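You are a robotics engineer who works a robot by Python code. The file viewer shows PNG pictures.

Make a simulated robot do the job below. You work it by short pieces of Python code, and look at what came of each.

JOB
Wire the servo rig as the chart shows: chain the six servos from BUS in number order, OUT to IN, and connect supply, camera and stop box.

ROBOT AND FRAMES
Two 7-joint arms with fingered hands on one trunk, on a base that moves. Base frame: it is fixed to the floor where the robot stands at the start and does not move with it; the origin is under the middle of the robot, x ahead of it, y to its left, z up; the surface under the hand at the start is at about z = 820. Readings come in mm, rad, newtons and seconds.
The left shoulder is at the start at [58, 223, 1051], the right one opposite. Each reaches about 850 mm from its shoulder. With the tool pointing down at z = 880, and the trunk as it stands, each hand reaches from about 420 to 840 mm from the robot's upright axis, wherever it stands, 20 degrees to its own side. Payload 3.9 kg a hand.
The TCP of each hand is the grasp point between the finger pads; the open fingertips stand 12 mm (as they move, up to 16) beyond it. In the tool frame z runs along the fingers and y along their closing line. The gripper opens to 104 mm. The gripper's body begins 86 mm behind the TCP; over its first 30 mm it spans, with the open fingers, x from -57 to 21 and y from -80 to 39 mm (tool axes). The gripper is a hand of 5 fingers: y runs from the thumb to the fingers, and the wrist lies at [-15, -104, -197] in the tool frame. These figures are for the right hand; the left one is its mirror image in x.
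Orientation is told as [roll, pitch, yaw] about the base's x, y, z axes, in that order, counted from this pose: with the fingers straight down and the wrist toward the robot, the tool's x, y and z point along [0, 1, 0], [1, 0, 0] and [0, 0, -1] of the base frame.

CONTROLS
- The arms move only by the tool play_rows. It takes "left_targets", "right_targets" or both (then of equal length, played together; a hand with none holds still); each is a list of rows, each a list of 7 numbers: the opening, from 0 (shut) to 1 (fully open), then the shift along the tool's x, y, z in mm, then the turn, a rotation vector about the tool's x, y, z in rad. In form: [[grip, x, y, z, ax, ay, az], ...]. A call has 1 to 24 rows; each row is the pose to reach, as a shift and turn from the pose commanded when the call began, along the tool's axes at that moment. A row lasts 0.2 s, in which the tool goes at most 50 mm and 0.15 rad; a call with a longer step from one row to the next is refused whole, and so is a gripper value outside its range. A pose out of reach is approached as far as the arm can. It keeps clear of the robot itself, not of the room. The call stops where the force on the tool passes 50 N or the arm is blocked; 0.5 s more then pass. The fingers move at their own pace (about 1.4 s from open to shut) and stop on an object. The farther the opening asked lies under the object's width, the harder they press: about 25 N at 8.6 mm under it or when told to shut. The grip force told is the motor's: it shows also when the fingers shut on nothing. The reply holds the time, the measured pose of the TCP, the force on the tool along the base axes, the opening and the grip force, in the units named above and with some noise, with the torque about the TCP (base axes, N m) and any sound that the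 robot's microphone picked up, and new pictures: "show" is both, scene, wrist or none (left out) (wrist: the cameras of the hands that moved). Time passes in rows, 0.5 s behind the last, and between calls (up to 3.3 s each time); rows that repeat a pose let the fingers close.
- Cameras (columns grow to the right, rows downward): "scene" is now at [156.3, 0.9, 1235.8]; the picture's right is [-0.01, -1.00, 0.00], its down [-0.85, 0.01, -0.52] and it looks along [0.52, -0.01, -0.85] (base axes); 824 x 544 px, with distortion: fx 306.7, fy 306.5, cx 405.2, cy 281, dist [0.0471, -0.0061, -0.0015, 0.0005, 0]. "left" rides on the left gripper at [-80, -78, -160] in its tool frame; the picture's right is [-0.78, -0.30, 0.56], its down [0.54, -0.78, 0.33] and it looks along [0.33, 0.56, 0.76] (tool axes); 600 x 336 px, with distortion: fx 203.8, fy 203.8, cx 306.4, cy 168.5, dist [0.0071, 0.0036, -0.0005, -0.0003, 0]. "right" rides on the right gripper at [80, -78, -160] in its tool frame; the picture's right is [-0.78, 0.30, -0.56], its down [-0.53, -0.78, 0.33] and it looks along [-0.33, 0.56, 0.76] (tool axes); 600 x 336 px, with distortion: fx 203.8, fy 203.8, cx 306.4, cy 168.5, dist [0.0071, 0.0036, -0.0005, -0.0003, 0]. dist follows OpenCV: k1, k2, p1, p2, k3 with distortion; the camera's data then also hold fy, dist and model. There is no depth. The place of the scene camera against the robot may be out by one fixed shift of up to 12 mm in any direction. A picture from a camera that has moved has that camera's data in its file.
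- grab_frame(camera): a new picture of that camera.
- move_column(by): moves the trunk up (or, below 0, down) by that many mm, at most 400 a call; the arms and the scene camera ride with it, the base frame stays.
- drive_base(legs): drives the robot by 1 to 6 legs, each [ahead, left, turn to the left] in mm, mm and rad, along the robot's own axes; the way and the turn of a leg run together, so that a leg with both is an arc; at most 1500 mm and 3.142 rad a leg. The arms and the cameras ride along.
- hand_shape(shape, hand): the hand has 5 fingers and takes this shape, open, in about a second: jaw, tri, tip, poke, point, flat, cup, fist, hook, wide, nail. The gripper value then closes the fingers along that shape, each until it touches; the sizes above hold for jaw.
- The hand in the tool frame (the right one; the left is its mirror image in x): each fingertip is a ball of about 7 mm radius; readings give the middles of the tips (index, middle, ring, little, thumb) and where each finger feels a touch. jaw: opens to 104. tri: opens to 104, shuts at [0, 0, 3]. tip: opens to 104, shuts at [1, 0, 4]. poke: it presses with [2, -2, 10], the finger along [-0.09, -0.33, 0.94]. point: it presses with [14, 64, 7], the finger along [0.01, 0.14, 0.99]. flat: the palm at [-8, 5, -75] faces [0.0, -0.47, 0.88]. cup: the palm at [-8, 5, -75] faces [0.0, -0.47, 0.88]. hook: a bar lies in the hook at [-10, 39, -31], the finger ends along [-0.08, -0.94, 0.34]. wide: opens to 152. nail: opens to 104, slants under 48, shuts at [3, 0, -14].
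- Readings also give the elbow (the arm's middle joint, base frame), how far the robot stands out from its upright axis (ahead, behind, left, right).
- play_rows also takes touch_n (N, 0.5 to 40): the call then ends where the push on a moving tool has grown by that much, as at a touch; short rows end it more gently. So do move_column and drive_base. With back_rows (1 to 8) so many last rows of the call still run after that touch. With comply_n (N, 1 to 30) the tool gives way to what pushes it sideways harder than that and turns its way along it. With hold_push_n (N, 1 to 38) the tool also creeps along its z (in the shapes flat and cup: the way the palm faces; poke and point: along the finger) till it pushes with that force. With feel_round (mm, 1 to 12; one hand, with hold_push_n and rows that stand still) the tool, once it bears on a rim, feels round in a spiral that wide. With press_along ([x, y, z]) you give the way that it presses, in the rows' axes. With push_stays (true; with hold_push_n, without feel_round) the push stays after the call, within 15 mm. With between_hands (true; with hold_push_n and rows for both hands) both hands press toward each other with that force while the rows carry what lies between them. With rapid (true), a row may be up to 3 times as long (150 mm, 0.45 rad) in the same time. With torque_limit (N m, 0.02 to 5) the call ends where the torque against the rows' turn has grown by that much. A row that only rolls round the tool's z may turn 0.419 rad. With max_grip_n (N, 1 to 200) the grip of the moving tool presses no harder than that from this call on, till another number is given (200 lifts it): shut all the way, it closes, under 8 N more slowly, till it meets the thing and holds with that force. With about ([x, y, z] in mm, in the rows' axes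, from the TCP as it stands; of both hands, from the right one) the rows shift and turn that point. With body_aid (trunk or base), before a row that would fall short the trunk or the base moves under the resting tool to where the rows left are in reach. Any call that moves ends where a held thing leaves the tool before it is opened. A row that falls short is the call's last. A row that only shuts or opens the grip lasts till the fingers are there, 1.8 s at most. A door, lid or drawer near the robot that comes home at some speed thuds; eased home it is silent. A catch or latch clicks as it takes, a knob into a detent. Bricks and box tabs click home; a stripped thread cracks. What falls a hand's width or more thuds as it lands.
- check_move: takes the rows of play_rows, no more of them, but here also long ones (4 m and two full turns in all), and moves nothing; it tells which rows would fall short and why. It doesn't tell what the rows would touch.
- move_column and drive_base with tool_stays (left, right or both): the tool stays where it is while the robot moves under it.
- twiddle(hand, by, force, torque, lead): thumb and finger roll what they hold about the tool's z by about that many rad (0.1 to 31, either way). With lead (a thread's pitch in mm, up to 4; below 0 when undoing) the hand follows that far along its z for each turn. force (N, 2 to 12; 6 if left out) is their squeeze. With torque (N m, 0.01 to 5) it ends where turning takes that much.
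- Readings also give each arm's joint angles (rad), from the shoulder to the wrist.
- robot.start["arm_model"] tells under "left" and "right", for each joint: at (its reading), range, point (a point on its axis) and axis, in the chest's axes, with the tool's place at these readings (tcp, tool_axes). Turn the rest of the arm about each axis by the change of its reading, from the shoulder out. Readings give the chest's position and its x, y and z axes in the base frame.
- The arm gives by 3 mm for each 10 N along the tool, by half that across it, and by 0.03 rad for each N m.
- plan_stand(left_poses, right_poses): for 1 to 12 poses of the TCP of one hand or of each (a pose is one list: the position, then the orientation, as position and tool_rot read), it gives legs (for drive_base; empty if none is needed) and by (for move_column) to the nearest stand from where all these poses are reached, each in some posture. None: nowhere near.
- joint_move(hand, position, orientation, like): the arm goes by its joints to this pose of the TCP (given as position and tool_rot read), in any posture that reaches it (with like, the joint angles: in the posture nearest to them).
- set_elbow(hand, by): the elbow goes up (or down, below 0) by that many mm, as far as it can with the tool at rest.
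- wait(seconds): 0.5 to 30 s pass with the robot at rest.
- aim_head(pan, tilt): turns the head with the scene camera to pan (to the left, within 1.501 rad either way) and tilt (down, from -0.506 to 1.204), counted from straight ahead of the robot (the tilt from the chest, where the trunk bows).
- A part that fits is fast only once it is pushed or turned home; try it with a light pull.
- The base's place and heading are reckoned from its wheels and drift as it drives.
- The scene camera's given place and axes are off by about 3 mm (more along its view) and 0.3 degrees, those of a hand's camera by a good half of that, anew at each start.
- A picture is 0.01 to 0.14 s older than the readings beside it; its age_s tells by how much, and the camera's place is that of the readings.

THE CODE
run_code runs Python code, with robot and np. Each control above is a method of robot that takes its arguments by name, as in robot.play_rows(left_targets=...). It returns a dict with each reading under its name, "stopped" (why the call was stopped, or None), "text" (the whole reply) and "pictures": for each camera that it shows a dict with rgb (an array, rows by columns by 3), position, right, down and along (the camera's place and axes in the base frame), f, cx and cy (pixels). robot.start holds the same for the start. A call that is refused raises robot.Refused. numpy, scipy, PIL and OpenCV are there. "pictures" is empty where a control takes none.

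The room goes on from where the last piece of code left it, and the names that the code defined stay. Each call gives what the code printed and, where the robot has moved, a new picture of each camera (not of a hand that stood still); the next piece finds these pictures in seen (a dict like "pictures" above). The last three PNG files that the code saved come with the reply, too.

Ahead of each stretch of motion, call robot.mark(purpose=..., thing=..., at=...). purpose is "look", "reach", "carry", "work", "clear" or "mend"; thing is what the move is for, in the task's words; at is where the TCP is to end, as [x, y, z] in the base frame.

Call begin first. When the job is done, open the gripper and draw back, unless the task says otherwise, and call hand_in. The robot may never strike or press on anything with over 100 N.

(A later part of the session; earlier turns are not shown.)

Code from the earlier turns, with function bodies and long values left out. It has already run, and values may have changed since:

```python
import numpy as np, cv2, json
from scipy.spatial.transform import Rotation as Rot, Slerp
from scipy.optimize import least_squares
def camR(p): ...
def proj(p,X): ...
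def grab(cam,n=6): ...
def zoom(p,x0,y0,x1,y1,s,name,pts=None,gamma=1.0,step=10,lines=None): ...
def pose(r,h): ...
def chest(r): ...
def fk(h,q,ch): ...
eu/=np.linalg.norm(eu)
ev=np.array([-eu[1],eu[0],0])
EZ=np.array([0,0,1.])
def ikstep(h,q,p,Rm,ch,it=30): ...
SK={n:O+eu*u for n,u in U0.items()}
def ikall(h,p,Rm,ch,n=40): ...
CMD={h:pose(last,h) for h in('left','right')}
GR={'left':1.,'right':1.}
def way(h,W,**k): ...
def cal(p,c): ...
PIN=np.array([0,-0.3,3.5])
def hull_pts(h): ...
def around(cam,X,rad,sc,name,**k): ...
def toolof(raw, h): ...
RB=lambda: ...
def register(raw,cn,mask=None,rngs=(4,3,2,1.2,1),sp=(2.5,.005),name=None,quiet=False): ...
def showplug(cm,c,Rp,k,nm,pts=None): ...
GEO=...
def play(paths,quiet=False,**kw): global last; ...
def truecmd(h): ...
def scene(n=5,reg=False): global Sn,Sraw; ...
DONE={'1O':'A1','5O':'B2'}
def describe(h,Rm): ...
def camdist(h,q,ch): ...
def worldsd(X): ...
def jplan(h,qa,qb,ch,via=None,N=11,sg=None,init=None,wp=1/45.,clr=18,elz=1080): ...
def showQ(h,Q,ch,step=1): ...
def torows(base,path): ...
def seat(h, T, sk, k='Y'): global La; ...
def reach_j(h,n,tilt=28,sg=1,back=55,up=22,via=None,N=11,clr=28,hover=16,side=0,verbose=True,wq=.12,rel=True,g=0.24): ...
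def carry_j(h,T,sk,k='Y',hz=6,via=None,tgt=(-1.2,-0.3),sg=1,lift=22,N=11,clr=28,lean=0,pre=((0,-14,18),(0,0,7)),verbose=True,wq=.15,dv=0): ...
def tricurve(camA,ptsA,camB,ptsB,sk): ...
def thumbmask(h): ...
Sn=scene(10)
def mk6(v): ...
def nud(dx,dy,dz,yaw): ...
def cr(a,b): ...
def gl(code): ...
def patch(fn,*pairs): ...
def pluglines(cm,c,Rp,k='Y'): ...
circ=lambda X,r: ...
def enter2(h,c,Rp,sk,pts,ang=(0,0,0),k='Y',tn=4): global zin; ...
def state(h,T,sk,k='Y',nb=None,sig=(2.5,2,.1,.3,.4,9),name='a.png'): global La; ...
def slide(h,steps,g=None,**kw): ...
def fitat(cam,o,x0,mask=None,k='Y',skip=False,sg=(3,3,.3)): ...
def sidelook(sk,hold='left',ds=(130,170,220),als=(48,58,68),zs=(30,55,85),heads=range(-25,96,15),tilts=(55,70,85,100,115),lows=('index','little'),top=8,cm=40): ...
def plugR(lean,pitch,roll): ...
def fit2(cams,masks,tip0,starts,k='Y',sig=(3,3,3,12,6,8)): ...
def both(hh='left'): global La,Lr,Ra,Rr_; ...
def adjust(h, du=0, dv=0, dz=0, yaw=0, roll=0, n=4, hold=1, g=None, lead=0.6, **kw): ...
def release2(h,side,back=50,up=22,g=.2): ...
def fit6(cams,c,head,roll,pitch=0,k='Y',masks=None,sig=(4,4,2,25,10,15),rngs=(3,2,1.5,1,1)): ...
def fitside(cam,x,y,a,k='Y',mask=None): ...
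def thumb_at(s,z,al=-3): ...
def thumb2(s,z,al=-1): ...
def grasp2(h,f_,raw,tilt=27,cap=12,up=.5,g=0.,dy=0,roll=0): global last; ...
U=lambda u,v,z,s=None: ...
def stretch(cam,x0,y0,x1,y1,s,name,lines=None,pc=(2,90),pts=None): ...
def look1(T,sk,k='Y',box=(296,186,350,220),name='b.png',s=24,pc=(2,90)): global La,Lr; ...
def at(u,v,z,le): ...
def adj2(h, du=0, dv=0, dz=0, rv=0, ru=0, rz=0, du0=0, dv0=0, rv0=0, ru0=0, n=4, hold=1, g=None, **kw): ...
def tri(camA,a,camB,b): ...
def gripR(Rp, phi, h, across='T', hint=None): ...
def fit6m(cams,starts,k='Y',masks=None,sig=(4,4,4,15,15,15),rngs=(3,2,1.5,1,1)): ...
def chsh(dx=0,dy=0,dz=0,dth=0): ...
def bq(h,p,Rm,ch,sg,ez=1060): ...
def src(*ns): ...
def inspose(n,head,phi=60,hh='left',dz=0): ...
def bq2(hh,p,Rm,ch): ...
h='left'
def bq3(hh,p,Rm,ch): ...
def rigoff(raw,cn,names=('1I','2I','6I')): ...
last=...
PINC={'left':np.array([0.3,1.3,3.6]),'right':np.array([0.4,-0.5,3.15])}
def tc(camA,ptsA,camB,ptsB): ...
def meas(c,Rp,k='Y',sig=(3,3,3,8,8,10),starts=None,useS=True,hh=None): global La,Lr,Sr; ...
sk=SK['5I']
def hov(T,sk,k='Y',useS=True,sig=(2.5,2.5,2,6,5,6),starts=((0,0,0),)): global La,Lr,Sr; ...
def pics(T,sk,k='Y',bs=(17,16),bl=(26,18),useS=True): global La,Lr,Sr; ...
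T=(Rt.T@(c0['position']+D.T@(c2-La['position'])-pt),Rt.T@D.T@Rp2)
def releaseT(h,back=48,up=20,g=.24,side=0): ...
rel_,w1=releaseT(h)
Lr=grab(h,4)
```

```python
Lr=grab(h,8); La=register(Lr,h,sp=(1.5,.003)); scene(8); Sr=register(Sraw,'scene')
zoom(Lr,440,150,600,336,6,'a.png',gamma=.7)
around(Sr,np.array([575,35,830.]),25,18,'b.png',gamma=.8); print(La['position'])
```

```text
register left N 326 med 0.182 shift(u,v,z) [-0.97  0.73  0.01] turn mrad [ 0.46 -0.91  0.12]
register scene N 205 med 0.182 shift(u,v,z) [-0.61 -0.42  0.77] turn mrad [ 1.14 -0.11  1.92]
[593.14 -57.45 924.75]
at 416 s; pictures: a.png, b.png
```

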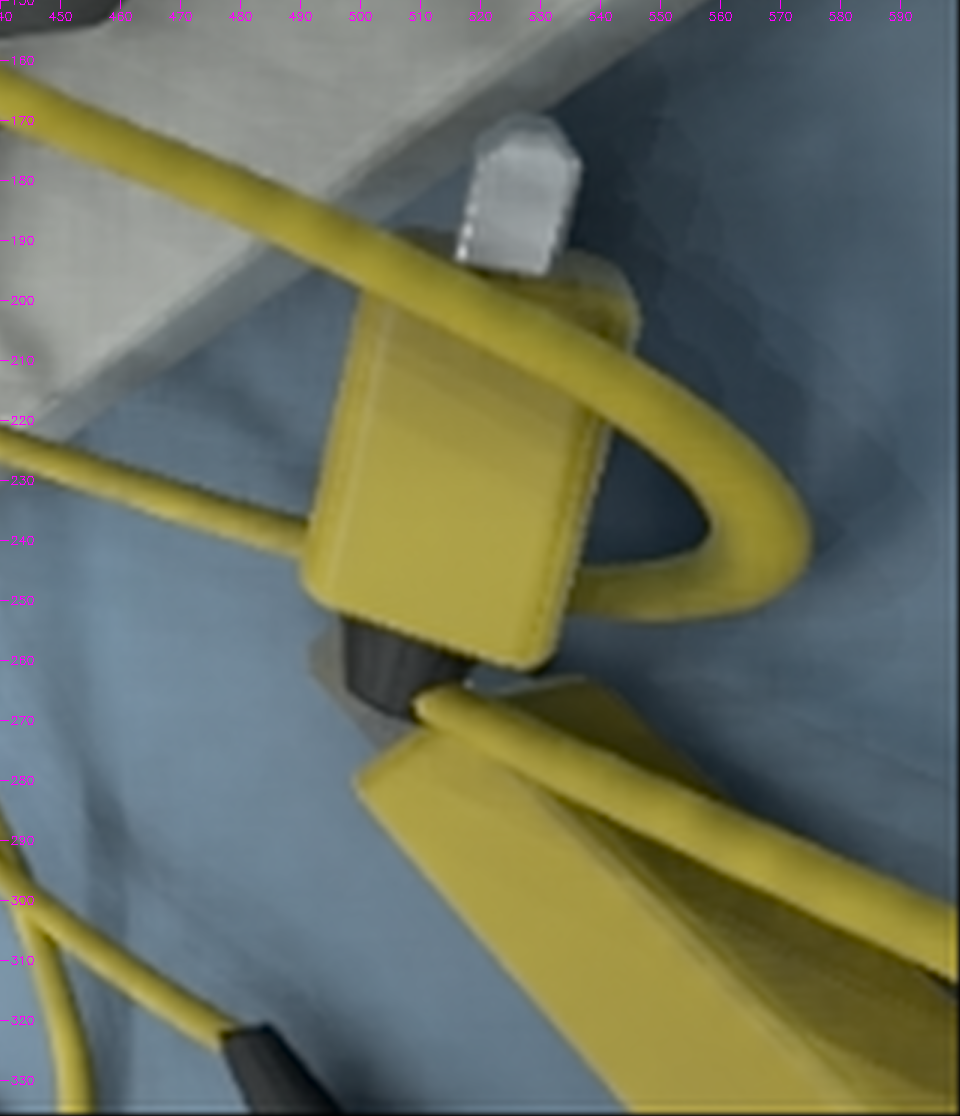

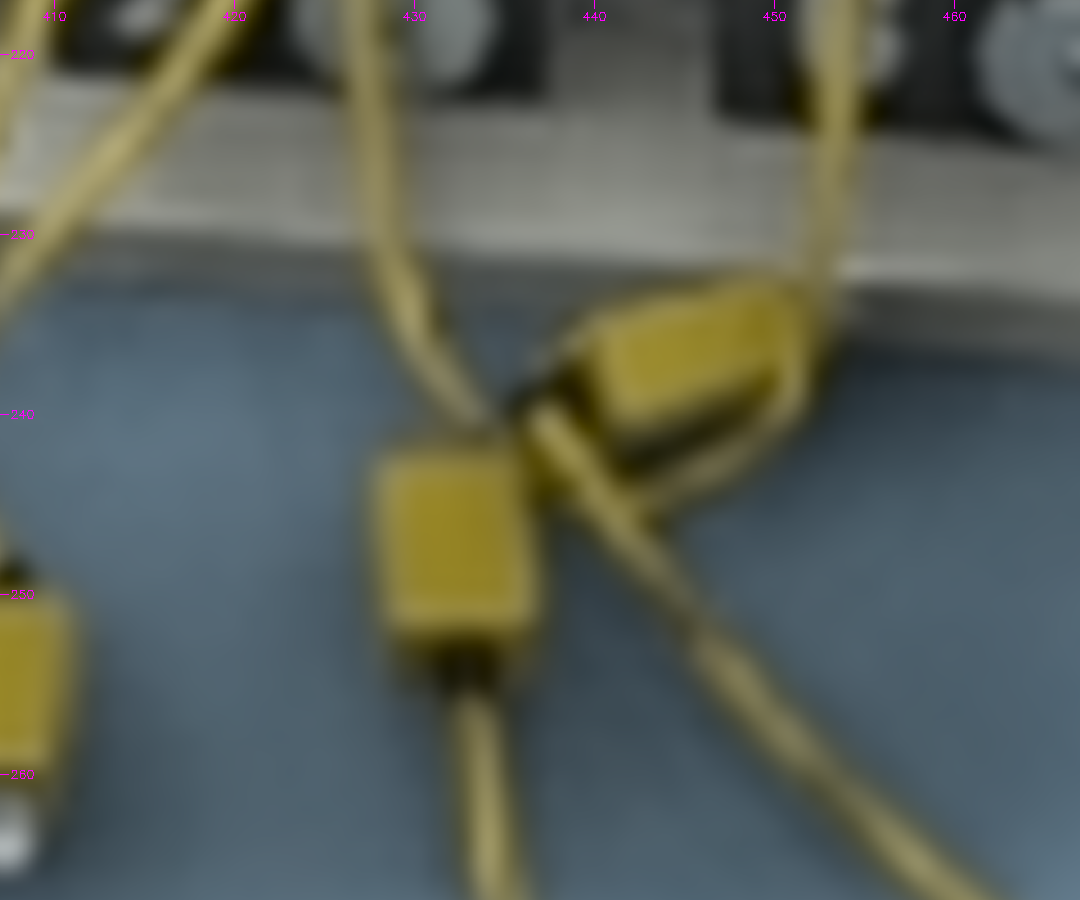

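```python
cD2,RD2=fit6m([La,Sr],[([586,26,z],he,pi,ro) for z in(830,834) for he in(-55,-40) for pi in(0,12) for ro in(100,125)],sig=(4,4,4,15,15,25),rngs=(6,4,3,2,1.5,1))
showplug(La,cD2,RD2,'Y','a.png'); showplug(Sr,cD2,RD2,'Y','b.png'); print(RD2)
```

```text
[587.2   20.91 836.46] head,pitch,roll [-57.59  -4.44  98.71] [60, 15]
[587.24  27.46 828.04] head,pitch,roll [-57.94  -4.39 127.18] [40, 11]
[587.06  19.78 836.94] head,pitch,roll [-60.48   8.53 100.3 ] [66, 11]
[587.6   29.55 826.44] head,pitch,roll [-63.98  12.89 145.32] [45, 9]
[588.37  19.22 837.77] head,pitch,roll [-50.47  -9.1  101.18] [72, 11]
[586.75  19.18 837.63] head,pitch,roll [-42.26  -4.35 123.01] [46, 9]
[587.73  24.5  831.57] head,pitch,roll [-41.05   7.87 101.34] [51, 13]
[587.81  28.33 826.96] head,pitch,roll [-49.16   6.73 135.  ] [45, 9]
[587.5   18.98 840.38] head,pitch,roll [-55.72  -1.55  96.99] [70, 8]
[586.56  22.1  839.92] head,pitch,roll [-53.67   5.06 135.11] [51, 12]
[586.48  20.59 840.61] head,pitch,roll [-57.89   6.4  101.5 ] [59, 9]
[586.54  22.45 840.  ] head,pitch,roll [-58.    12.26 125.54] [52, 8]
[586.55  19.29 842.06] head,pitch,roll [-35.91   5.72 103.6 ] [98, 9]
[587.15  20.99 841.09] head,pitch,roll [-36.49   2.26 127.69] [87, 16]
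[586.88  18.19 843.1 ] head,pitch,roll [-47.57   3.71 105.76] [57, 9]
[586.06  19.56 840.9 ] head,pitch,roll [-41.07   6.75 122.43] [73, 12]
[[ 0.81 -0.06 -0.59]
 [-0.58 -0.25 -0.77]
 [-0.1   0.97 -0.23]]
at 416 s; pictures: a.png, b.png
```

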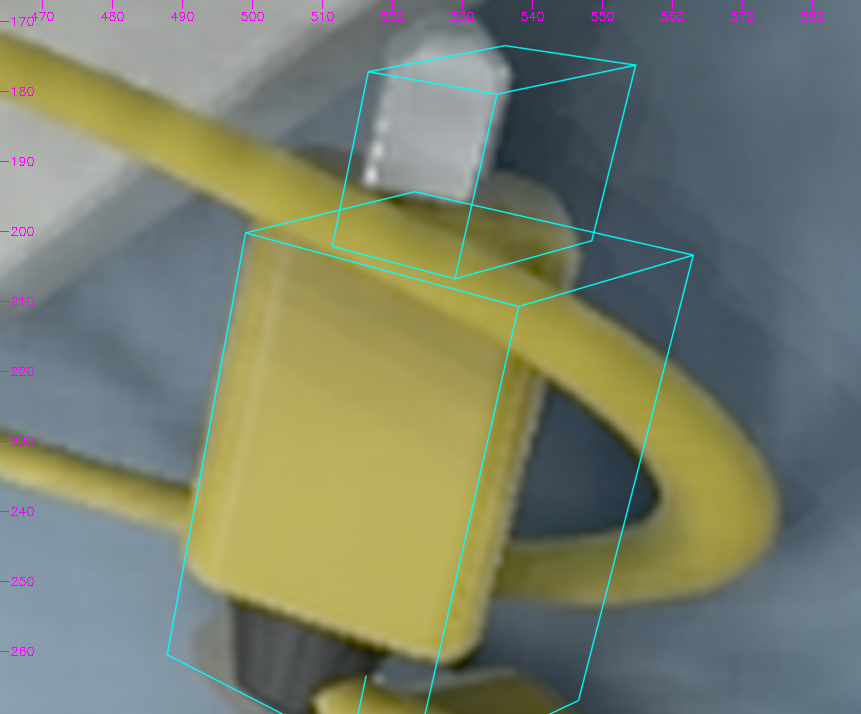

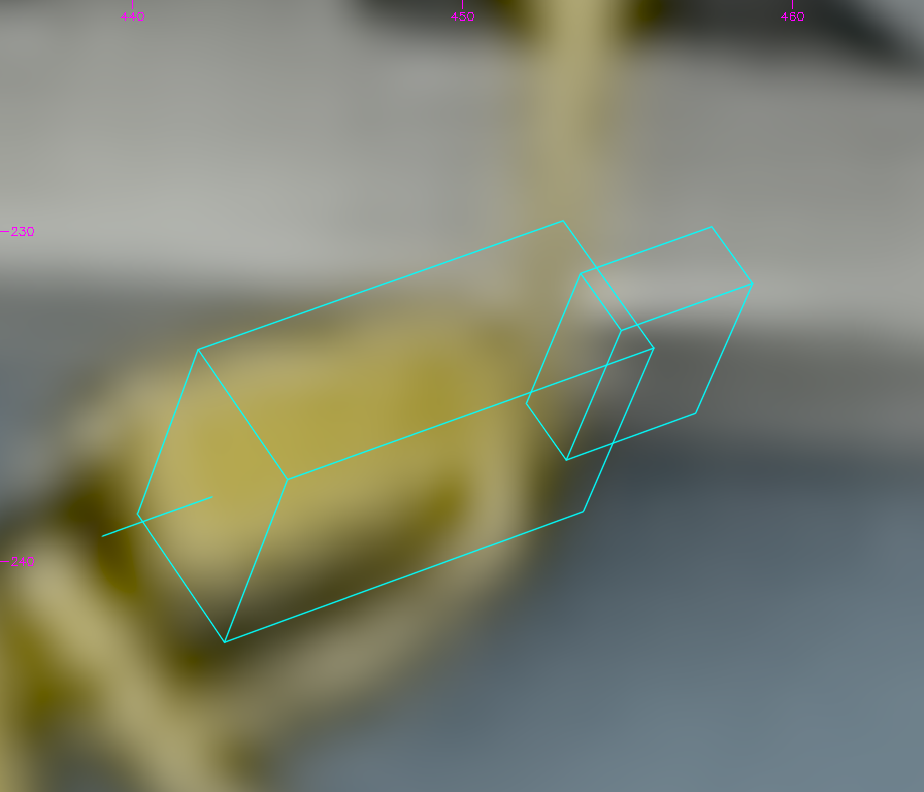

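```python
def ptfit(obs,c0,e0,k='Y'):
    def mk(x): return x[:3],Rot.from_euler('ZYX',x[3:],degrees=True).as_matrix()
    def f(x):
        c,Rp=mk(x); return np.concatenate([((proj(cm,c+np.array(P,float)@Rp.T)-np.array(uv,float))*w).ravel() for cm,P,uv,w in obs])
    so=least_squares(f,np.r_[c0,e0],loss='soft_l1'); print(so.x.round(1),np.round(so.fun,1)); return mk(so.x)
L2,W2,H2=12.55,7.6,5
# roll ~ +120: +W points up, +T points to the robot's side
obs=[(La,[[-L2,W2,-H2],[-L2,W2,H2],[L2,W2,H2],[L2,W2,-H2],[L2+9,6,2.2],[L2+9,6,-2.2]],[[489.5,249],[531,263],[547,204],[501,196],[537.5,177],[519,175.5]],.5),
     (Sr,[[-L2,W2,H2],[-L2,W2,-H2],[L2,W2,-H2],[L2,W2,H2],[-L2-7,0,0]],[[442.3,241],[439.5,235],[450,232],[452.6,237.5],[436.5,239.5]],1)]
cD2,RD2=ptfit(obs,[587,24,832],[-45,0,120]); showplug(La,cD2,RD2,'Y','a.png'); showplug(Sr,cD2,RD2,'Y','b.png'); print(RD2)
```

```text
[590.7  26.8 833.5 -38.8   2.9 125.8] [ 1.6  1.  -1.5 -0.2 -1.7 -0.2  1.5  0.2  0.1 -0.   0.3 -0.3 -0.7 -0.6  0.1  0.6  1.  -0.4  0.3 -1.1 -0.4  0.7]
[[ 0.78 -0.33 -0.53]
 [-0.63 -0.48 -0.61]
 [-0.05  0.81 -0.58]]
at 416 s; pictures: a.png, b.png
```

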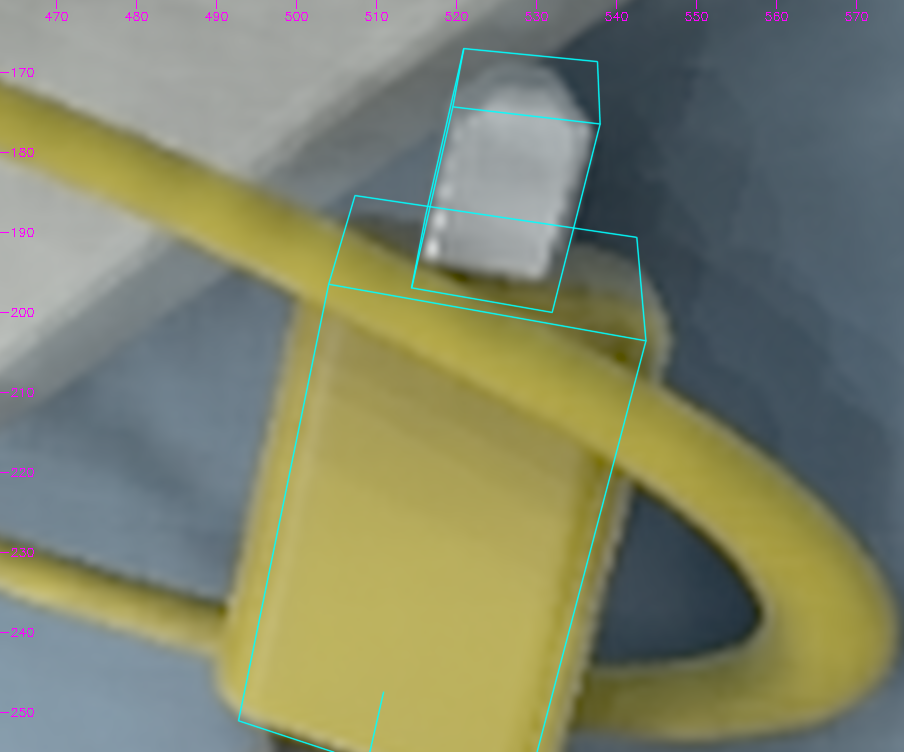

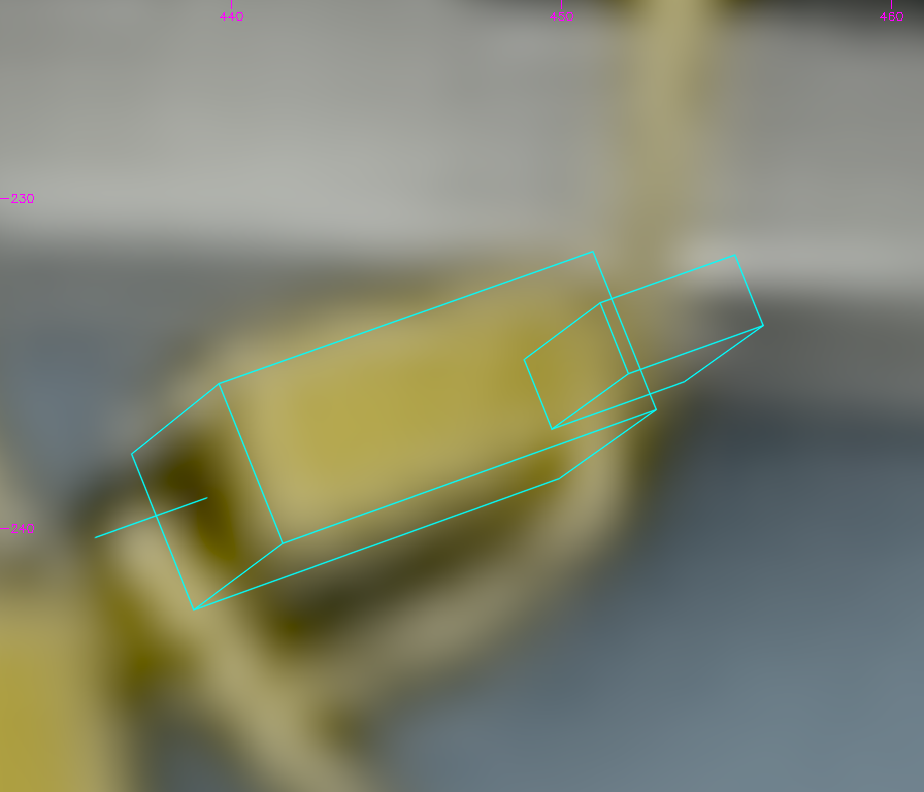

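```python
Ec=tc(La,[(400,143),(440,165),(490,192),(520,204),(545,215),(562,228),(567,240),(555,249),(538,249)],Sr,[(455,205),(453.5,220),(452.5,232),(451,239),(447,243),(443,245),(438,245)]); print(Ec.round(1))
Dc=tc(La,[(511,268),(540,278),(570,292),(598,306)],Sr,[(436.5,239.5),(439,242.5),(443,248),(450,257),(460,267)]); print(Dc.round(1))
print(((Ec[:,:3]-cD2)@RD2).round()); print(((Dc[:,:3]-cD2)@RD2).round())
print(GEO)
for a in(0,15,25):
  for phi in(60,66):
    Rg=Rot.from_rotvec(RD2[:,0]*np.radians(-a)).as_matrix()@gripR(RD2,phi,h,hint=[1,1,0]); pg=cD2-RD2[:,0]*3.5-Rg@PIN
    Hh,rr=hull_pts(h); print(a,phi,describe(h,Rg),bq(h,pg,Rg,chest(last),-1),'|',bq(h,pg,Rg,chest(last),1),(worldsd(pg+Hh@Rg.T)-rr).round().min())
```

```text
[[633.3  24.5 869.9   0.1]
 [618.1  20.3 859.5   0.1]
 [602.9  15.9 848.9   0.1]
 [596.6  14.3 842.1   0. ]
 [591.   36.  808.7   0. ]
 [586.2  17.7 828.3   0. ]
 [582.   18.7 828.2   0.1]
 [578.3  28.8 822.6   0.1]
 [582.3  10.5 849.5   0. ]]
[[573.4  36.1 837.4   0. ]
 [569.8  29.5 834.5   0. ]
 [565.8  23.7 833.    0.1]
 [562.5  19.5 831.8   0.1]]
[[ 33.  16. -43.]
 [ 24.  15. -26.]
 [ 15.  14.  -9.]
 [ 12.  11.  -1.]
 [ -4. -25.   9.]
 [  2.   2.  11.]
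 [ -1.   2.  13.]
 [-10.  -6.  12.]
 [  3.  24.   5.]]
[[-19.   4.   1.]
 [-18.   6.   9.]
 [-17.   9.  15.]
 [-17.  12.  20.]]
[-13.41  43.41 -36.29  10.32 -32.68 -11.85  40.71 -34.47 -24.88   6.38  62.67 121.41  64.31  74.54 -29.08  39.24  75.53 244.37 280.43 329.25 363.63 441.84
  74.9   76.02  86.8    2.11]
0 60 nose head  -39 elev   -1 | z head    8 tilt   43 | y head   49 elev  35 [ 1.82  0.54 -2.18  2.05  0.24 -1.83  2.59] m0.18 ez1070 cd106 | [ 1.97  0.42 -2.37  2.05 -2.76  1.77 -0.36] m0.10 ez1114 cd106 6.0
0 66 nose head  -36 elev   -6 | z head   16 tilt   40 | y head   49 elev  35 [ 1.8   0.51 -2.11  2.    0.32 -1.88  2.5 ] m0.13 ez1065 cd106 | [ 1.95  0.4  -2.31  2.   -2.67  1.81 -0.46] m0.19 ez1110 cd106 8.0
15 60 nose head  -39 elev   -1 | z head   -4 tilt   33 | y head   50 elev  20 [ 1.79  0.67 -1.98  2.06  0.4  -1.66  2.51] m0.35 ez1064 cd106 | [ 2.    0.57 -2.24  2.06 -2.62  1.56 -0.44] m0.24 ez1120 cd106 12.0
15 66 nose head  -37 elev   -6 | z head    3 tilt   29 | y head   50 elev  20 [ 1.77  0.63 -1.92  2.01  0.48 -1.72  2.41] m0.28 ez1060 cd106 | [ 1.98  0.54 -2.18  2.01 -2.52  1.61 -0.55] m0.34 ez1116 cd106 17.0
25 60 nose head  -39 elev   -1 | z head  -19 tilt   28 | y head   50 elev  10 [ 1.76  0.75 -1.85  2.04  0.54 -1.55  2.44] m0.46 ez1058 cd106 | [ 1.81  0.73 -1.92  2.04 -2.58  1.53 -0.66] m0.28 ez1070 cd106 8.0
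25 66 nose head  -37 elev   -6 | z head  -13 tilt   23 | y head   50 elev  10 [ 1.84  0.68 -1.92  1.99  0.67 -1.57  2.41] m0.43 ez1079 cd106 | [ 1.9   0.66 -1.98  1.99 -2.44  1.54 -0.7 ] m0.42 ez1092 cd106 13.0
at 416 s; pictures: none, as the robot has not moved
```

```python
CMD[h]=(truecmd(h),CMD[h][1]); p,Rm=CMD[h]
w1=p+np.array([28,-8,20])@RB(); w2=p+np.array([52,-42,48])@RB()
robot.mark(purpose='clear',thing='yellow plug in servo 5 IN',at=list(map(float,w2)))
play({h:way(h,[(w1,Rm,.22),(w2,Rot.from_rotvec(ev*np.radians(-8)).as_matrix()@Rm,.22)],v=14,w=.1,rnd=12)},touch_n=2.5)
scene(6); around(Sn,sk+EZ*30+eu*60,55,9,'a.png'); Lr=grab(h,4); zoom(Lr,230,60,440,290,4.5,'b.png')
```

```text
t 419.6 stopped None
  left [605.5  71.9 954.5] dcmd [-0.05 -0.66  0.46] drot [0.07 0.   0.01] F [-0.5, -0.3, -1.4] T [0.04, -0.05, -0.02] w 21.7 gf 0.0 q [ 2.06  0.39 -1.94  1.59  0.92 -1.86  1.07] 
    tips [0.1, 18.4, 3.9] [0.2, -20.8, 2.3]
   left joints allow a turn about the tool's z of [2.269, -1.047]
at 420 s; pictures: scene, left, a.png, b.png
```

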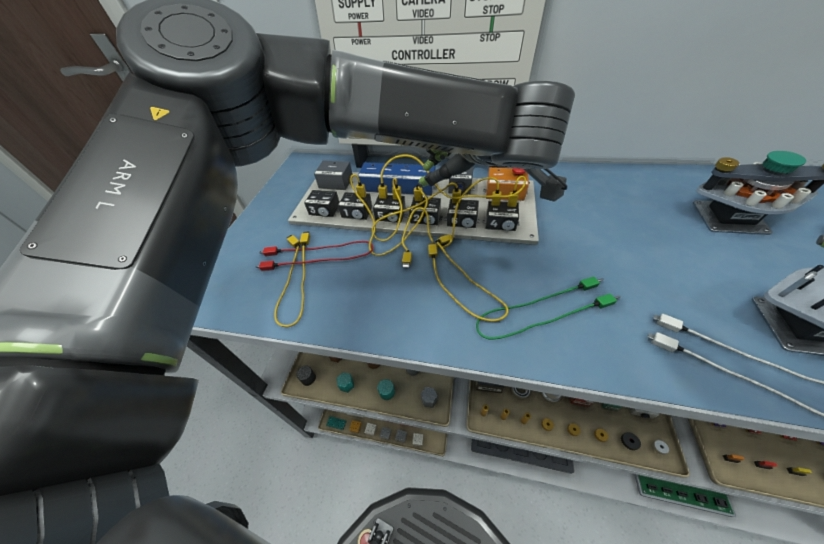

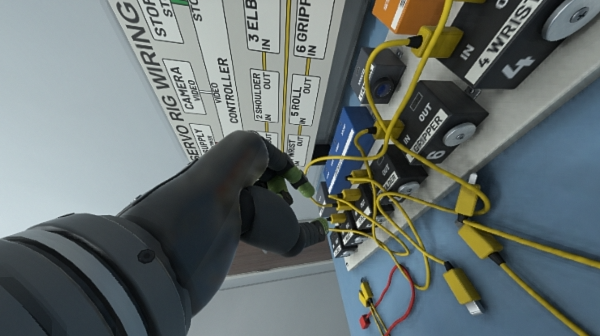

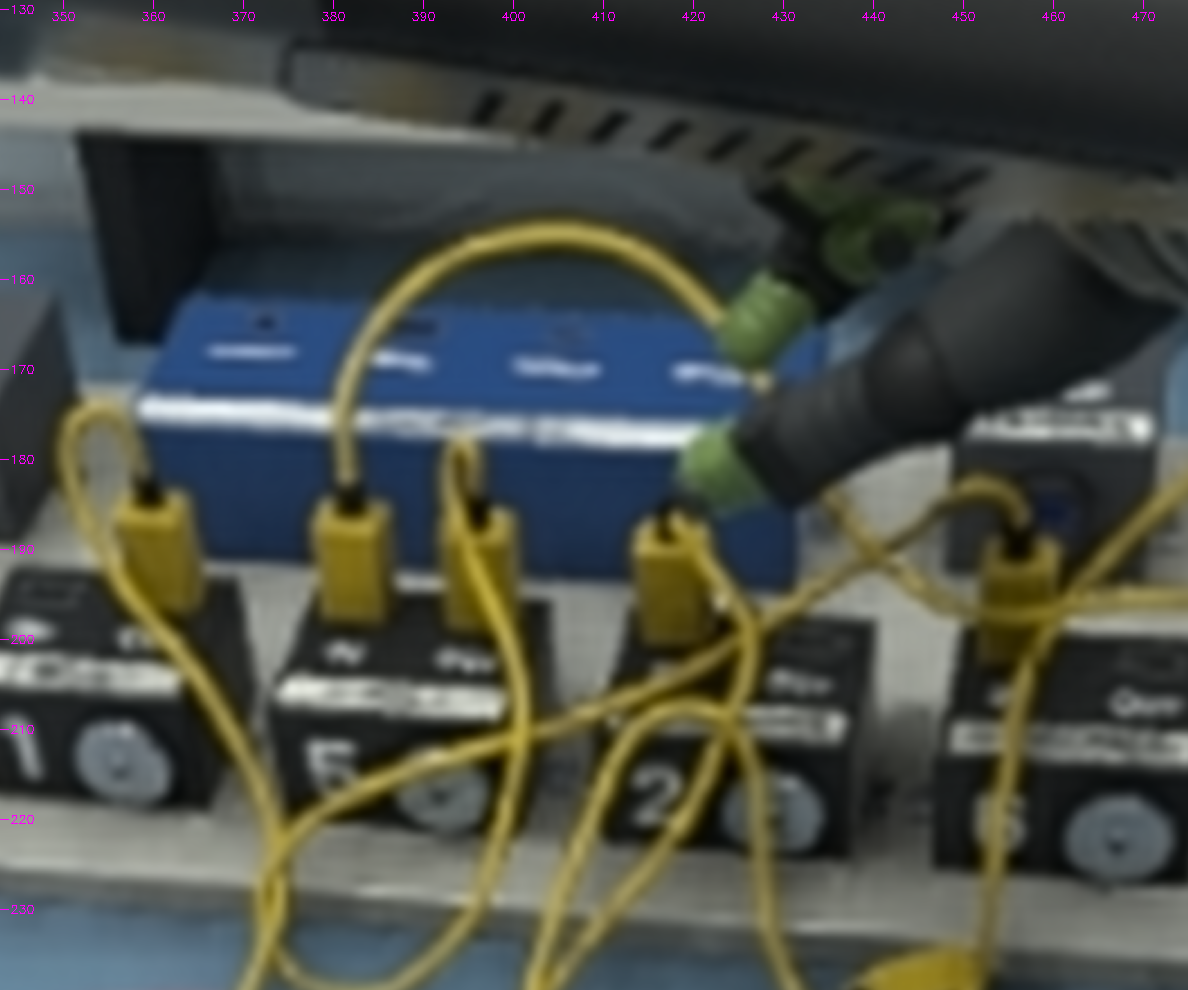

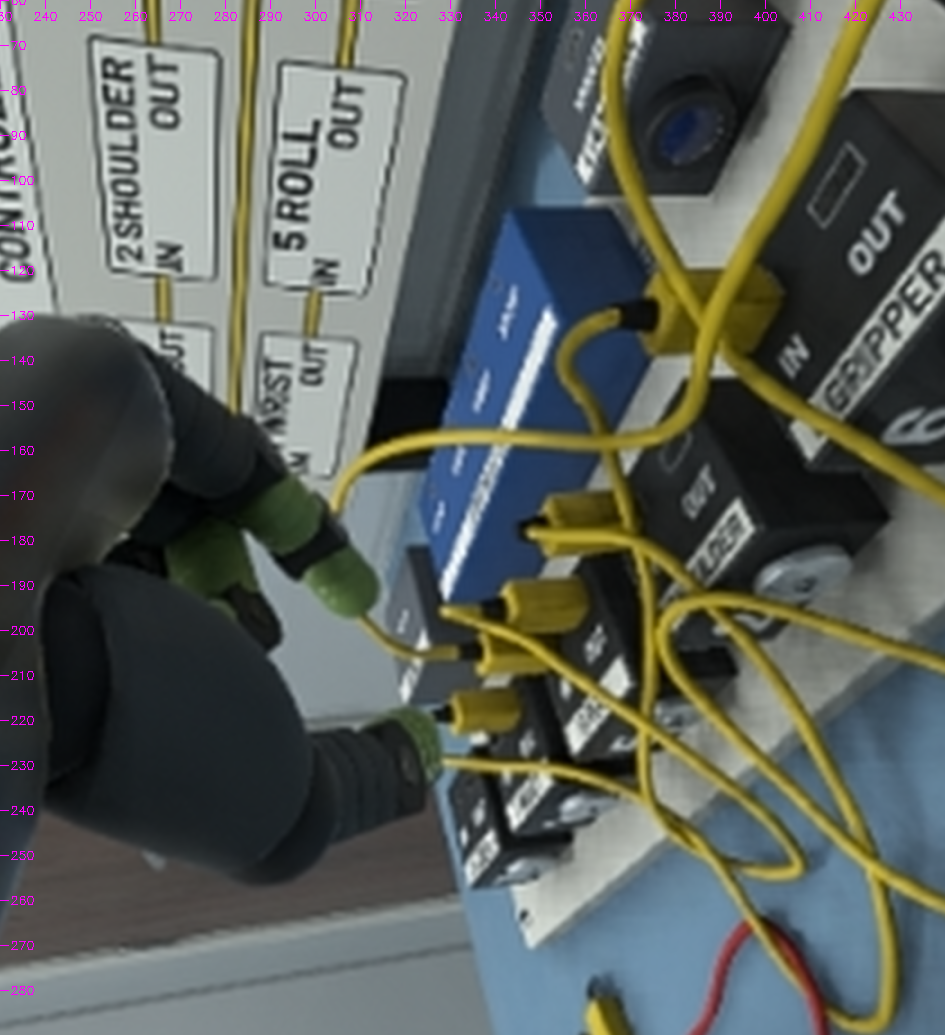

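```python
Lr=grab(h,6); La=register(Lr,h,sp=(2,.004)); Sr=register(Sraw,'scene')
sk=SK['2O']; np.set_printoptions(precision=2,suppress=True,linewidth=200)
Fc=tc(La,[(330,205),(315,202),(304,175),(310,163),(325,157),(345,157),(365,158),(380,155),(386,140),(392,123),(405,100),(420,70)],Sr,[(381,183),(381,172),(387,162),(397,156),(406,155),(416,158),(424,165),(428,172),(435,183),(441,191),(448,196),(460,197),(476,196),(490,195)])
Bc=tc(La,[(365,130),(356,137),(357,146),(362,153),(366,163),(369,175),(373,190),(374,215)],Sr,[(456,188),(452,183),(446,185),(440,191),(428,198),(415,205),(401,210),(385,214)])
Ac=tc(La,[(349,178),(360,179),(372,181),(382,189),(395,199)],Sr,[(417,186),(420,189),(424,194),(426,200),(425,208),(421,217),(415,225)])
for n,X in(('F',Fc),('B',Bc),('A',Ac)): print(n,np.c_[(X[:,:3]-sk)@RB().T,X[:,3]].round().astype(int).tolist())
```

```text
register left N 390 med 0.10149999999999999 shift(u,v,z) [-0.52  1.53  2.08] turn mrad [ 3.66 -2.87  2.14]
register scene N 261 med 0.189 shift(u,v,z) [-0.74  0.12  3.65] turn mrad [ 0.77 -0.29  1.37]
F [[-106, 2, 36, 0], [1, -47, 87, 0], [-62, 30, 77, 0], [-67, 55, 63, 0], [-18, 23, 57, 0], [0, 6, 41, 0], [18, -12, 30, 0], [48, -35, 36, 0], [52, -22, 27, 0], [55, -2, 13, 0], [104, -41, 48, 0], [110, -16, 27, 2]]
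B [[20, 27, 16, 0], [36, 0, 42, 0], [41, -17, 48, 0], [18, -5, 31, 0], [7, -10, 24, 0], [-6, -17, 18, 0], [-28, -23, 6, 0], [-93, -27, -20, 0]]
A [[-29, -3, 30, 0], [-16, -14, 24, 0], [-11, -22, 14, 0], [-11, -33, 7, 0], [-17, -43, -7, 0]]
at 420 s; pictures: none, as the robot has not moved
```

```python
def goto_j(h,pe,Re,via=None,sg=-1,g=.22,N=9,clr=28,tail=(),v=34,w=.145,wq=.15,elz=1070,head=(),verbose=True):
    ch=chest(last); q0=np.array(last[h+'_joint angles']); CMD[h]=(truecmd(h),CMD[h][1]); qa=q0
    for x in head: qa,_=ikstep(h,qa,x[0],x[1],ch)
    S_=[s for s in ikall(h,pe,Re,ch,80) if s[0][5]*sg>0 and s[2][2]>960 and s[0][1]<2.1]
    qb=max(S_,key=lambda s:min(s[1],.4)+min(camdist(h,s[0],ch),90)/150-wq*np.linalg.norm((s[0]-qa)*[1,1,1,1,.5,.5,.5]))[0]
    Q,cost=jplan(h,qa,qb,ch,via=via,N=N,clr=clr,sg=sg if min(sg*qb[5],sg*qa[5])>.45 else None,elz=elz)
    if verbose: print('cost',round(cost,1)); showQ(h,Q,ch,2)
    W=list(head)+[fk(h,q,ch)[:2]+(g,) for q in Q[1:-1]]+[(pe,Re,g)]+list(tail)
    pth=way(h,W,v=v,w=w,rnd=18); Hh,rr=hull_pts(h); print('min clear',np.min([worldsd(p+Hh@Rm.T)-rr for p,Rm,_ in pth],0).round())
    r_=robot.check_move(**{h+'_targets':torows(CMD[h],[pth[i] for i in np.unique(np.linspace(0,len(pth)-1,24).round().astype(int))])}); print(len(pth),'rows:',r_['text'].split('\n')[0]); return pth
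Rg=Rot.from_rotvec(RD2[:,0]*np.radians(-19)).as_matrix()@gripR(RD2,63,h,hint=[1,1,0]); pg=cD2-RD2[:,0]*4+EZ*1.2-Rg@PIN; print(pg,describe(h,Rg))
dn=np.array([0.15,0,-1.]); dn/=np.linalg.norm(dn)
pth=goto_j(h,pg-dn*50,Rg,via=[np.array([585,55,945.]),pg+[-8,5,85]],g=.2,tail=[(pg-dn*20,Rg,.2)])
```

```text
[586.07  29.68 838.02] nose head  -38 elev   -3 | z head   -6 tilt   29 | y head   50 elev  16
cost 2.3
[ 2.06  0.39 -1.94  1.59  0.92 -1.86  1.07] [606.  70. 956.] 106 1153 nose head  -51 elev  -73 | z head   96 tilt   47 | y head   12 elev   7
[ 2.06  0.49 -1.91  1.74  0.89 -1.78  1.31] [601.  58. 943.] 106 1149 nose head  -52 elev  -58 | z head   85 tilt   34 | y head   15 elev  13
[ 2.05  0.56 -1.89  1.87  0.86 -1.76  1.58] [590.  50. 935.] 106 1144 nose head  -49 elev  -44 | z head   69 tilt   26 | y head   21 elev  18
[ 2.04  0.6  -1.91  1.97  0.8  -1.73  1.87] [583.  40. 923.] 106 1138 nose head  -45 elev  -30 | z head   43 tilt   21 | y head   30 elev  21
[ 2.03  0.63 -1.96  2.04  0.74 -1.67  2.18] [581.  33. 906.] 106 1134 nose head  -42 elev  -16 | z head   14 tilt   23 | y head   40 elev  21
[ 2.03  0.66 -2.05  2.09  0.68 -1.6   2.5 ] [579.  30. 887.] 106 1131 nose head  -38 elev   -3 | z head   -6 tilt   28 | y head   50 elev  16
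min clear [139. 108.  81.  37.  34.  41.  72.  46.  86.  48.  94. 145.]
11 rows: every row is in reach
at 420 s; pictures: scene
```

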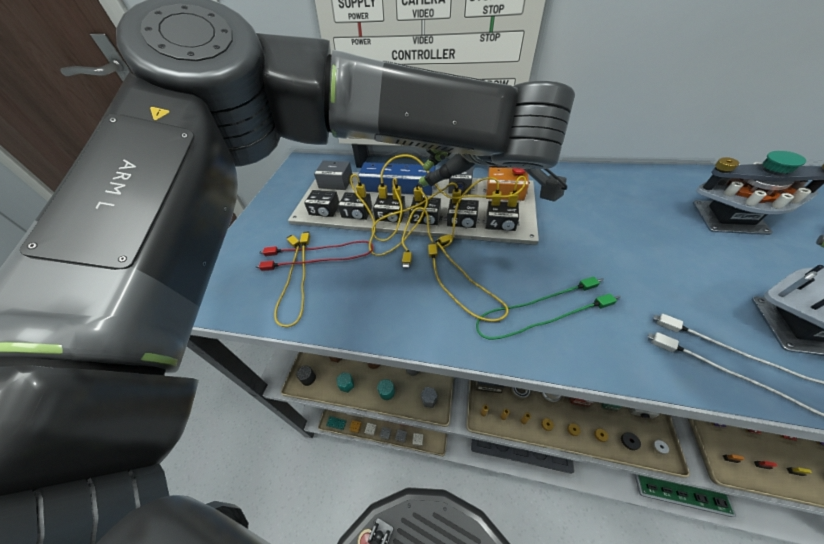

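```python
robot.mark(purpose='reach',thing='yellow lead for servo 2 OUT',at=list(map(float,pg)))
play({h:pth},max_grip_n=14)
cD2b,RD2b,T=meas(cD2,RD2,sig=(2,2,2,5,5,6)); zoom(Lr,250,130,400,280,6,'c.png',gamma=.7)
```

```text
t 422.1 stopped None
  left [583.8  30.2 857.2] dcmd [ 0.69  0.52 -0.6 ] drot [-0.11 -0.   -0.02] F [-0.4, 0.1, 0.9] T [-0.01, 0.01, -0.01] w 19.6 gf 0.0 q [ 1.73  0.71 -1.77  2.06  0.5  -1.71  2.34] 
    tips [-0.4, 16.5, 4.4] [-0.1, -19.1, 3.2]
   left joints allow a turn about the tool's z of [1.92, -0.873]
[590.72  28.57 832.78] head,pitch,roll [-33.52  14.04 125.22] [19, 8]
in tool: centre [ 5.96 -2.05 26.19] axis [-0.77  0.03  0.63] W dir [-0.61 -0.3  -0.73] T dir [ 0.17 -0.95  0.25]
at 422 s; pictures: scene, left, a.png, b.png, c.png
```

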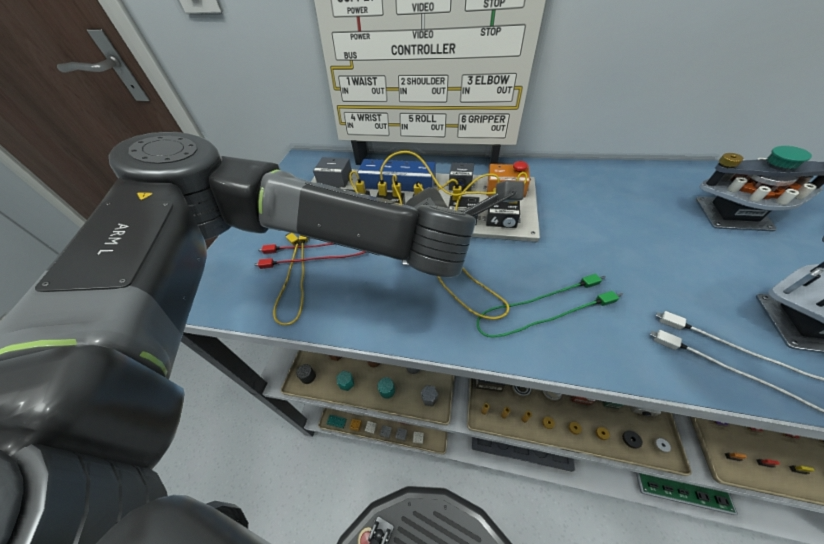

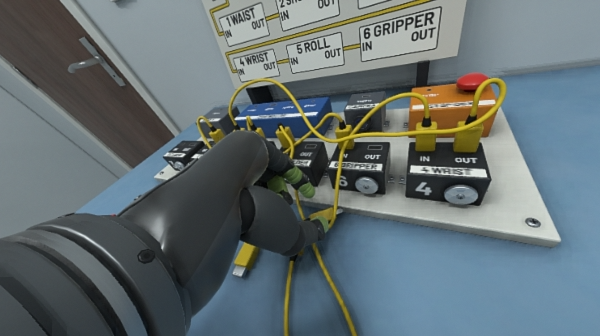

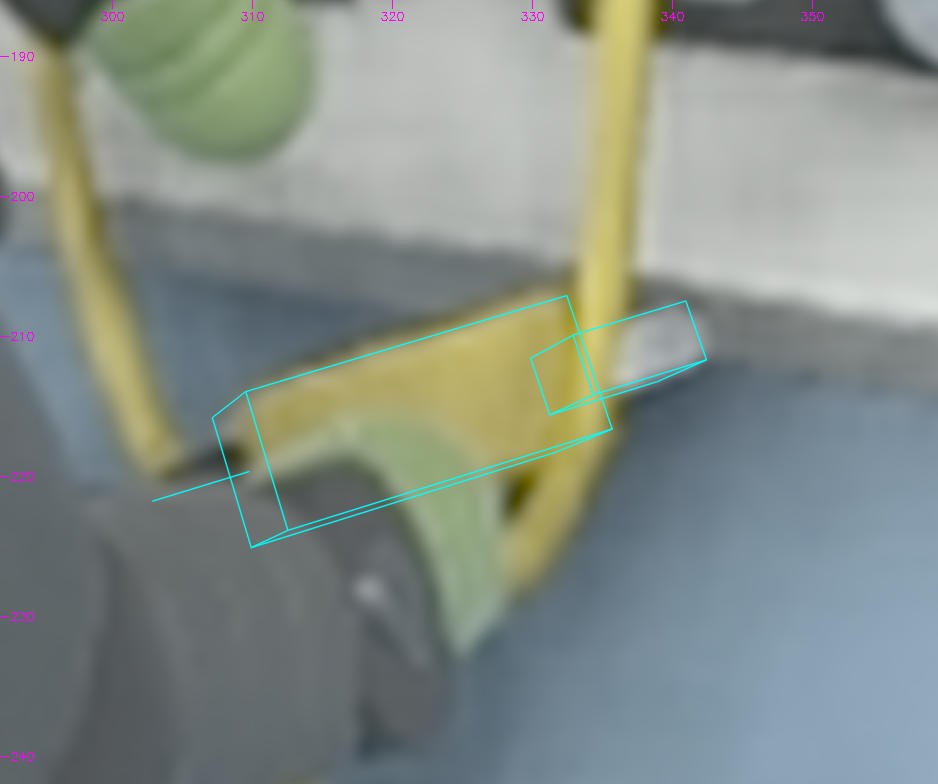

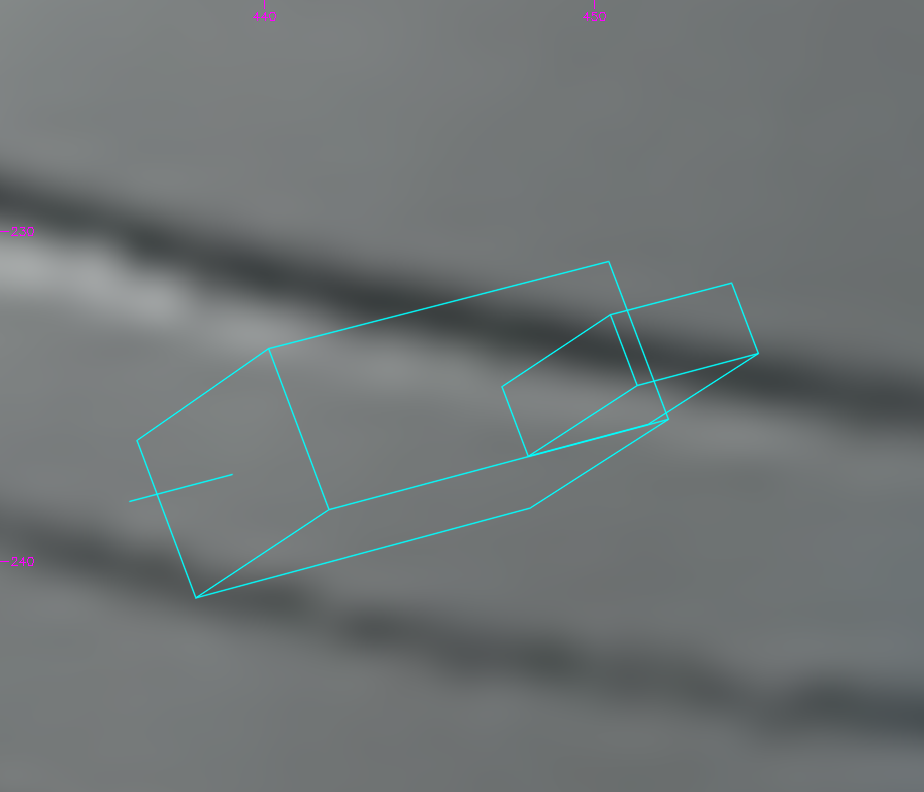

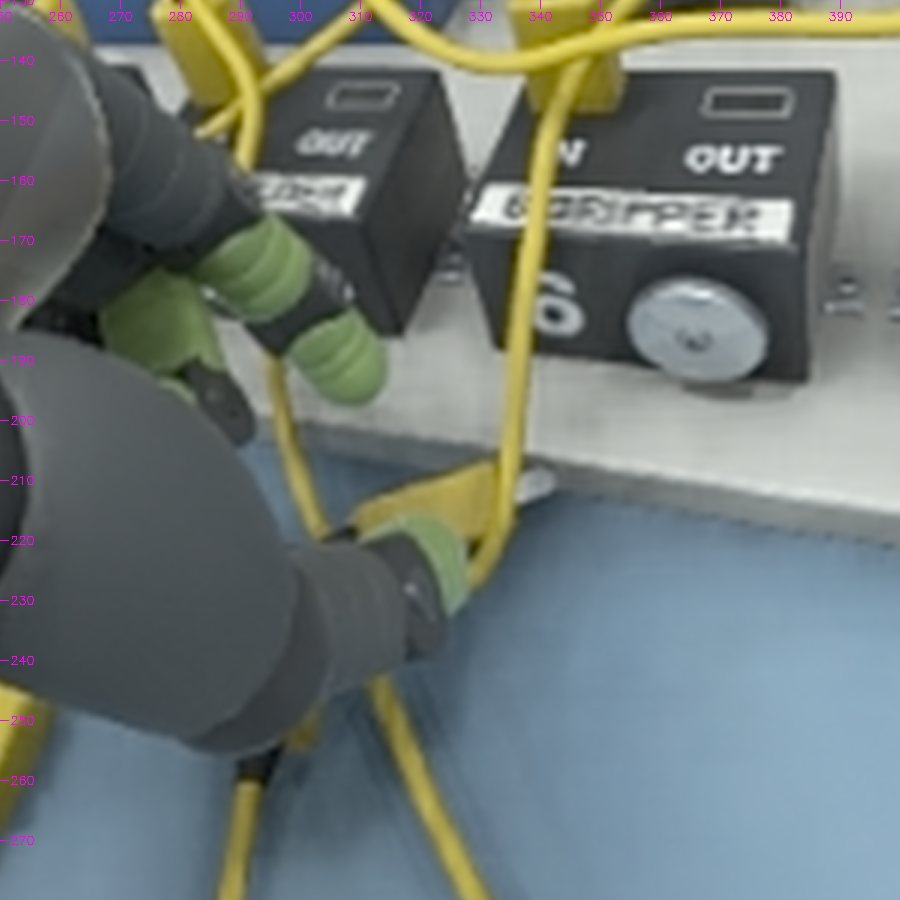

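```python
obs2=obs+[(La,[[L2,W2,-H2],[-L2,W2,-H2],[L2,W2,H2],[L2+9,6,-2.2],[L2+9,6,2.2]],[[333,206.6],[309.3,214.3],[335.8,216.5],[341.2,207.7],[342.6,211.8]],1.2)]
cD2,RD2=ptfit(obs2,cD2,[-39,3,126]); showplug(La,cD2,RD2,'Y','a.png')
def totool(c,Rp,raw=None,A=None,hh=None):
    hh=hh or h; raw=raw or Lr; A=A or La; pt,Rt=toolof(raw,hh); c0=cal(raw,hh); D=camR(A)@camR(c0).T; return (Rt.T@(c0['position']+D.T@(c-A['position'])-pt),Rt.T@D.T@Rp)
T=totool(cD2,RD2); print(T)
d=T[0]-4*T[1][:,0]-PINC[h]; Rm=CMD[h][1]; print(d,Rm@d, 'thumb ball z at end',(pose(last,h)[0]+Rm@(d+[0,-19,3]))[2]+1.2,'closed',(pose(last,h)[0]+Rm@(d+[0,-11,3]))[2]+1.2)
```

```text
[590.5  27.3 833.6 -37.8   6.1 125.8] [ 0.6  1.  -2.6  0.1 -2.  -0.4  1.4 -0.1  0.1 -0.1  0.5 -0.5 -0.8 -0.9  0.1  0.2  0.8 -0.3  0.  -1.  -0.6  0.3 -0.7  0.7 -0.5  0.9  0.1  0.4  0.3 -0.6  0.5 -0.5]
(array([ 4.92, -2.88, 25.4 ]), array([[-0.86, -0.48,  0.16],
       [ 0.  , -0.32, -0.95],
       [ 0.51, -0.82,  0.28]]))
[ 8.06 -4.18 19.77] [  1.9    1.24 -21.64] thumb ball z at end 828.6395121610719 closed 830.9534680356849
at 422 s; pictures: a.png
```

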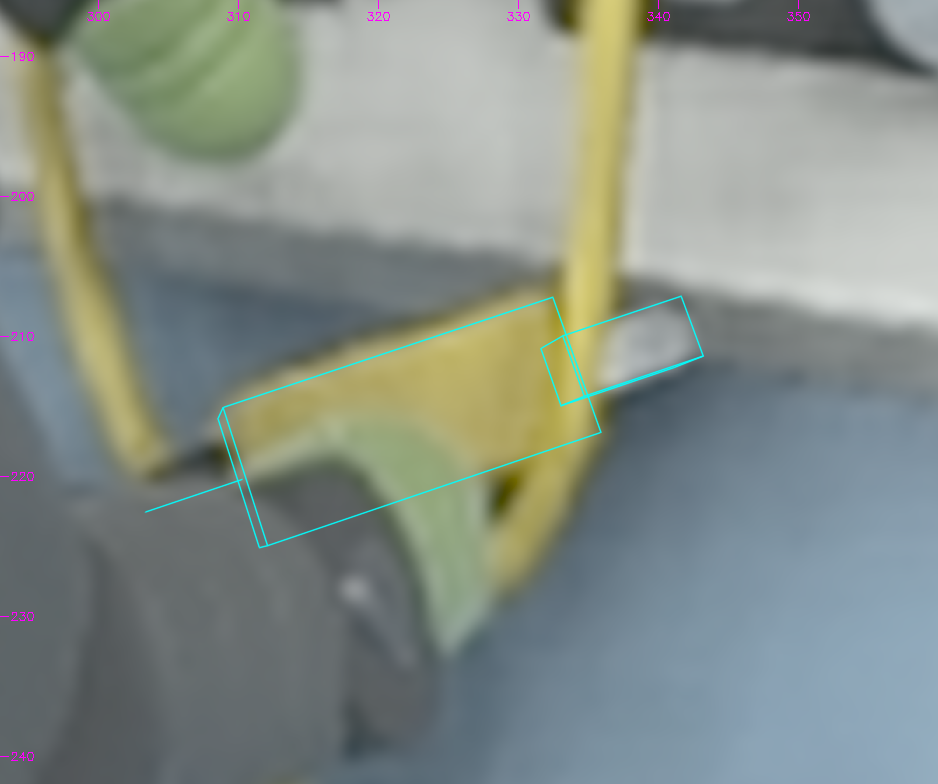

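```python
CMD[h]=(truecmd(h),CMD[h][1]); p,Rm=CMD[h]; dw=Rm@d+EZ*2.0
play({h:way(h,[(p+dw*[1,1,.4],Rm),(p+dw,Rm)],v=5,w=.08,rnd=4)},touch_n=2.5)
Lr=grab(h,8); La=register(Lr,h,sp=(1.5,.003),quiet=True); showplug(La,cD2,RD2,'Y','a.png'); T=totool(cD2,RD2); print(T[0]-4*T[1][:,0]-PINC[h]); zoom(Lr,270,160,370,250,10,'b.png',gamma=.7)
```

```text
t 423.7 stopped None
  left [585.5  31.2 839.4] dcmd [0.41 0.45 1.15] drot [-0.11 -0.   -0.14] F [0.3, -0.3, 1.5] T [-0.02, 0.01, 0.0] w 19.8 gf 0.0 q [ 1.7   0.7  -1.8   2.04  0.46 -1.68  2.37] 
    tips [-0.4, 16.5, 4.4] [-0.2, -18.1, 2.3]
   left_touch [None, None, None, None, [4.6, -20.2, 10.4]]
   left joints allow a turn about the tool's z of [6.283, -0.873]
[ 0.65 -0.06  1.12]
at 424 s; pictures: scene, left, a.png, b.png
```

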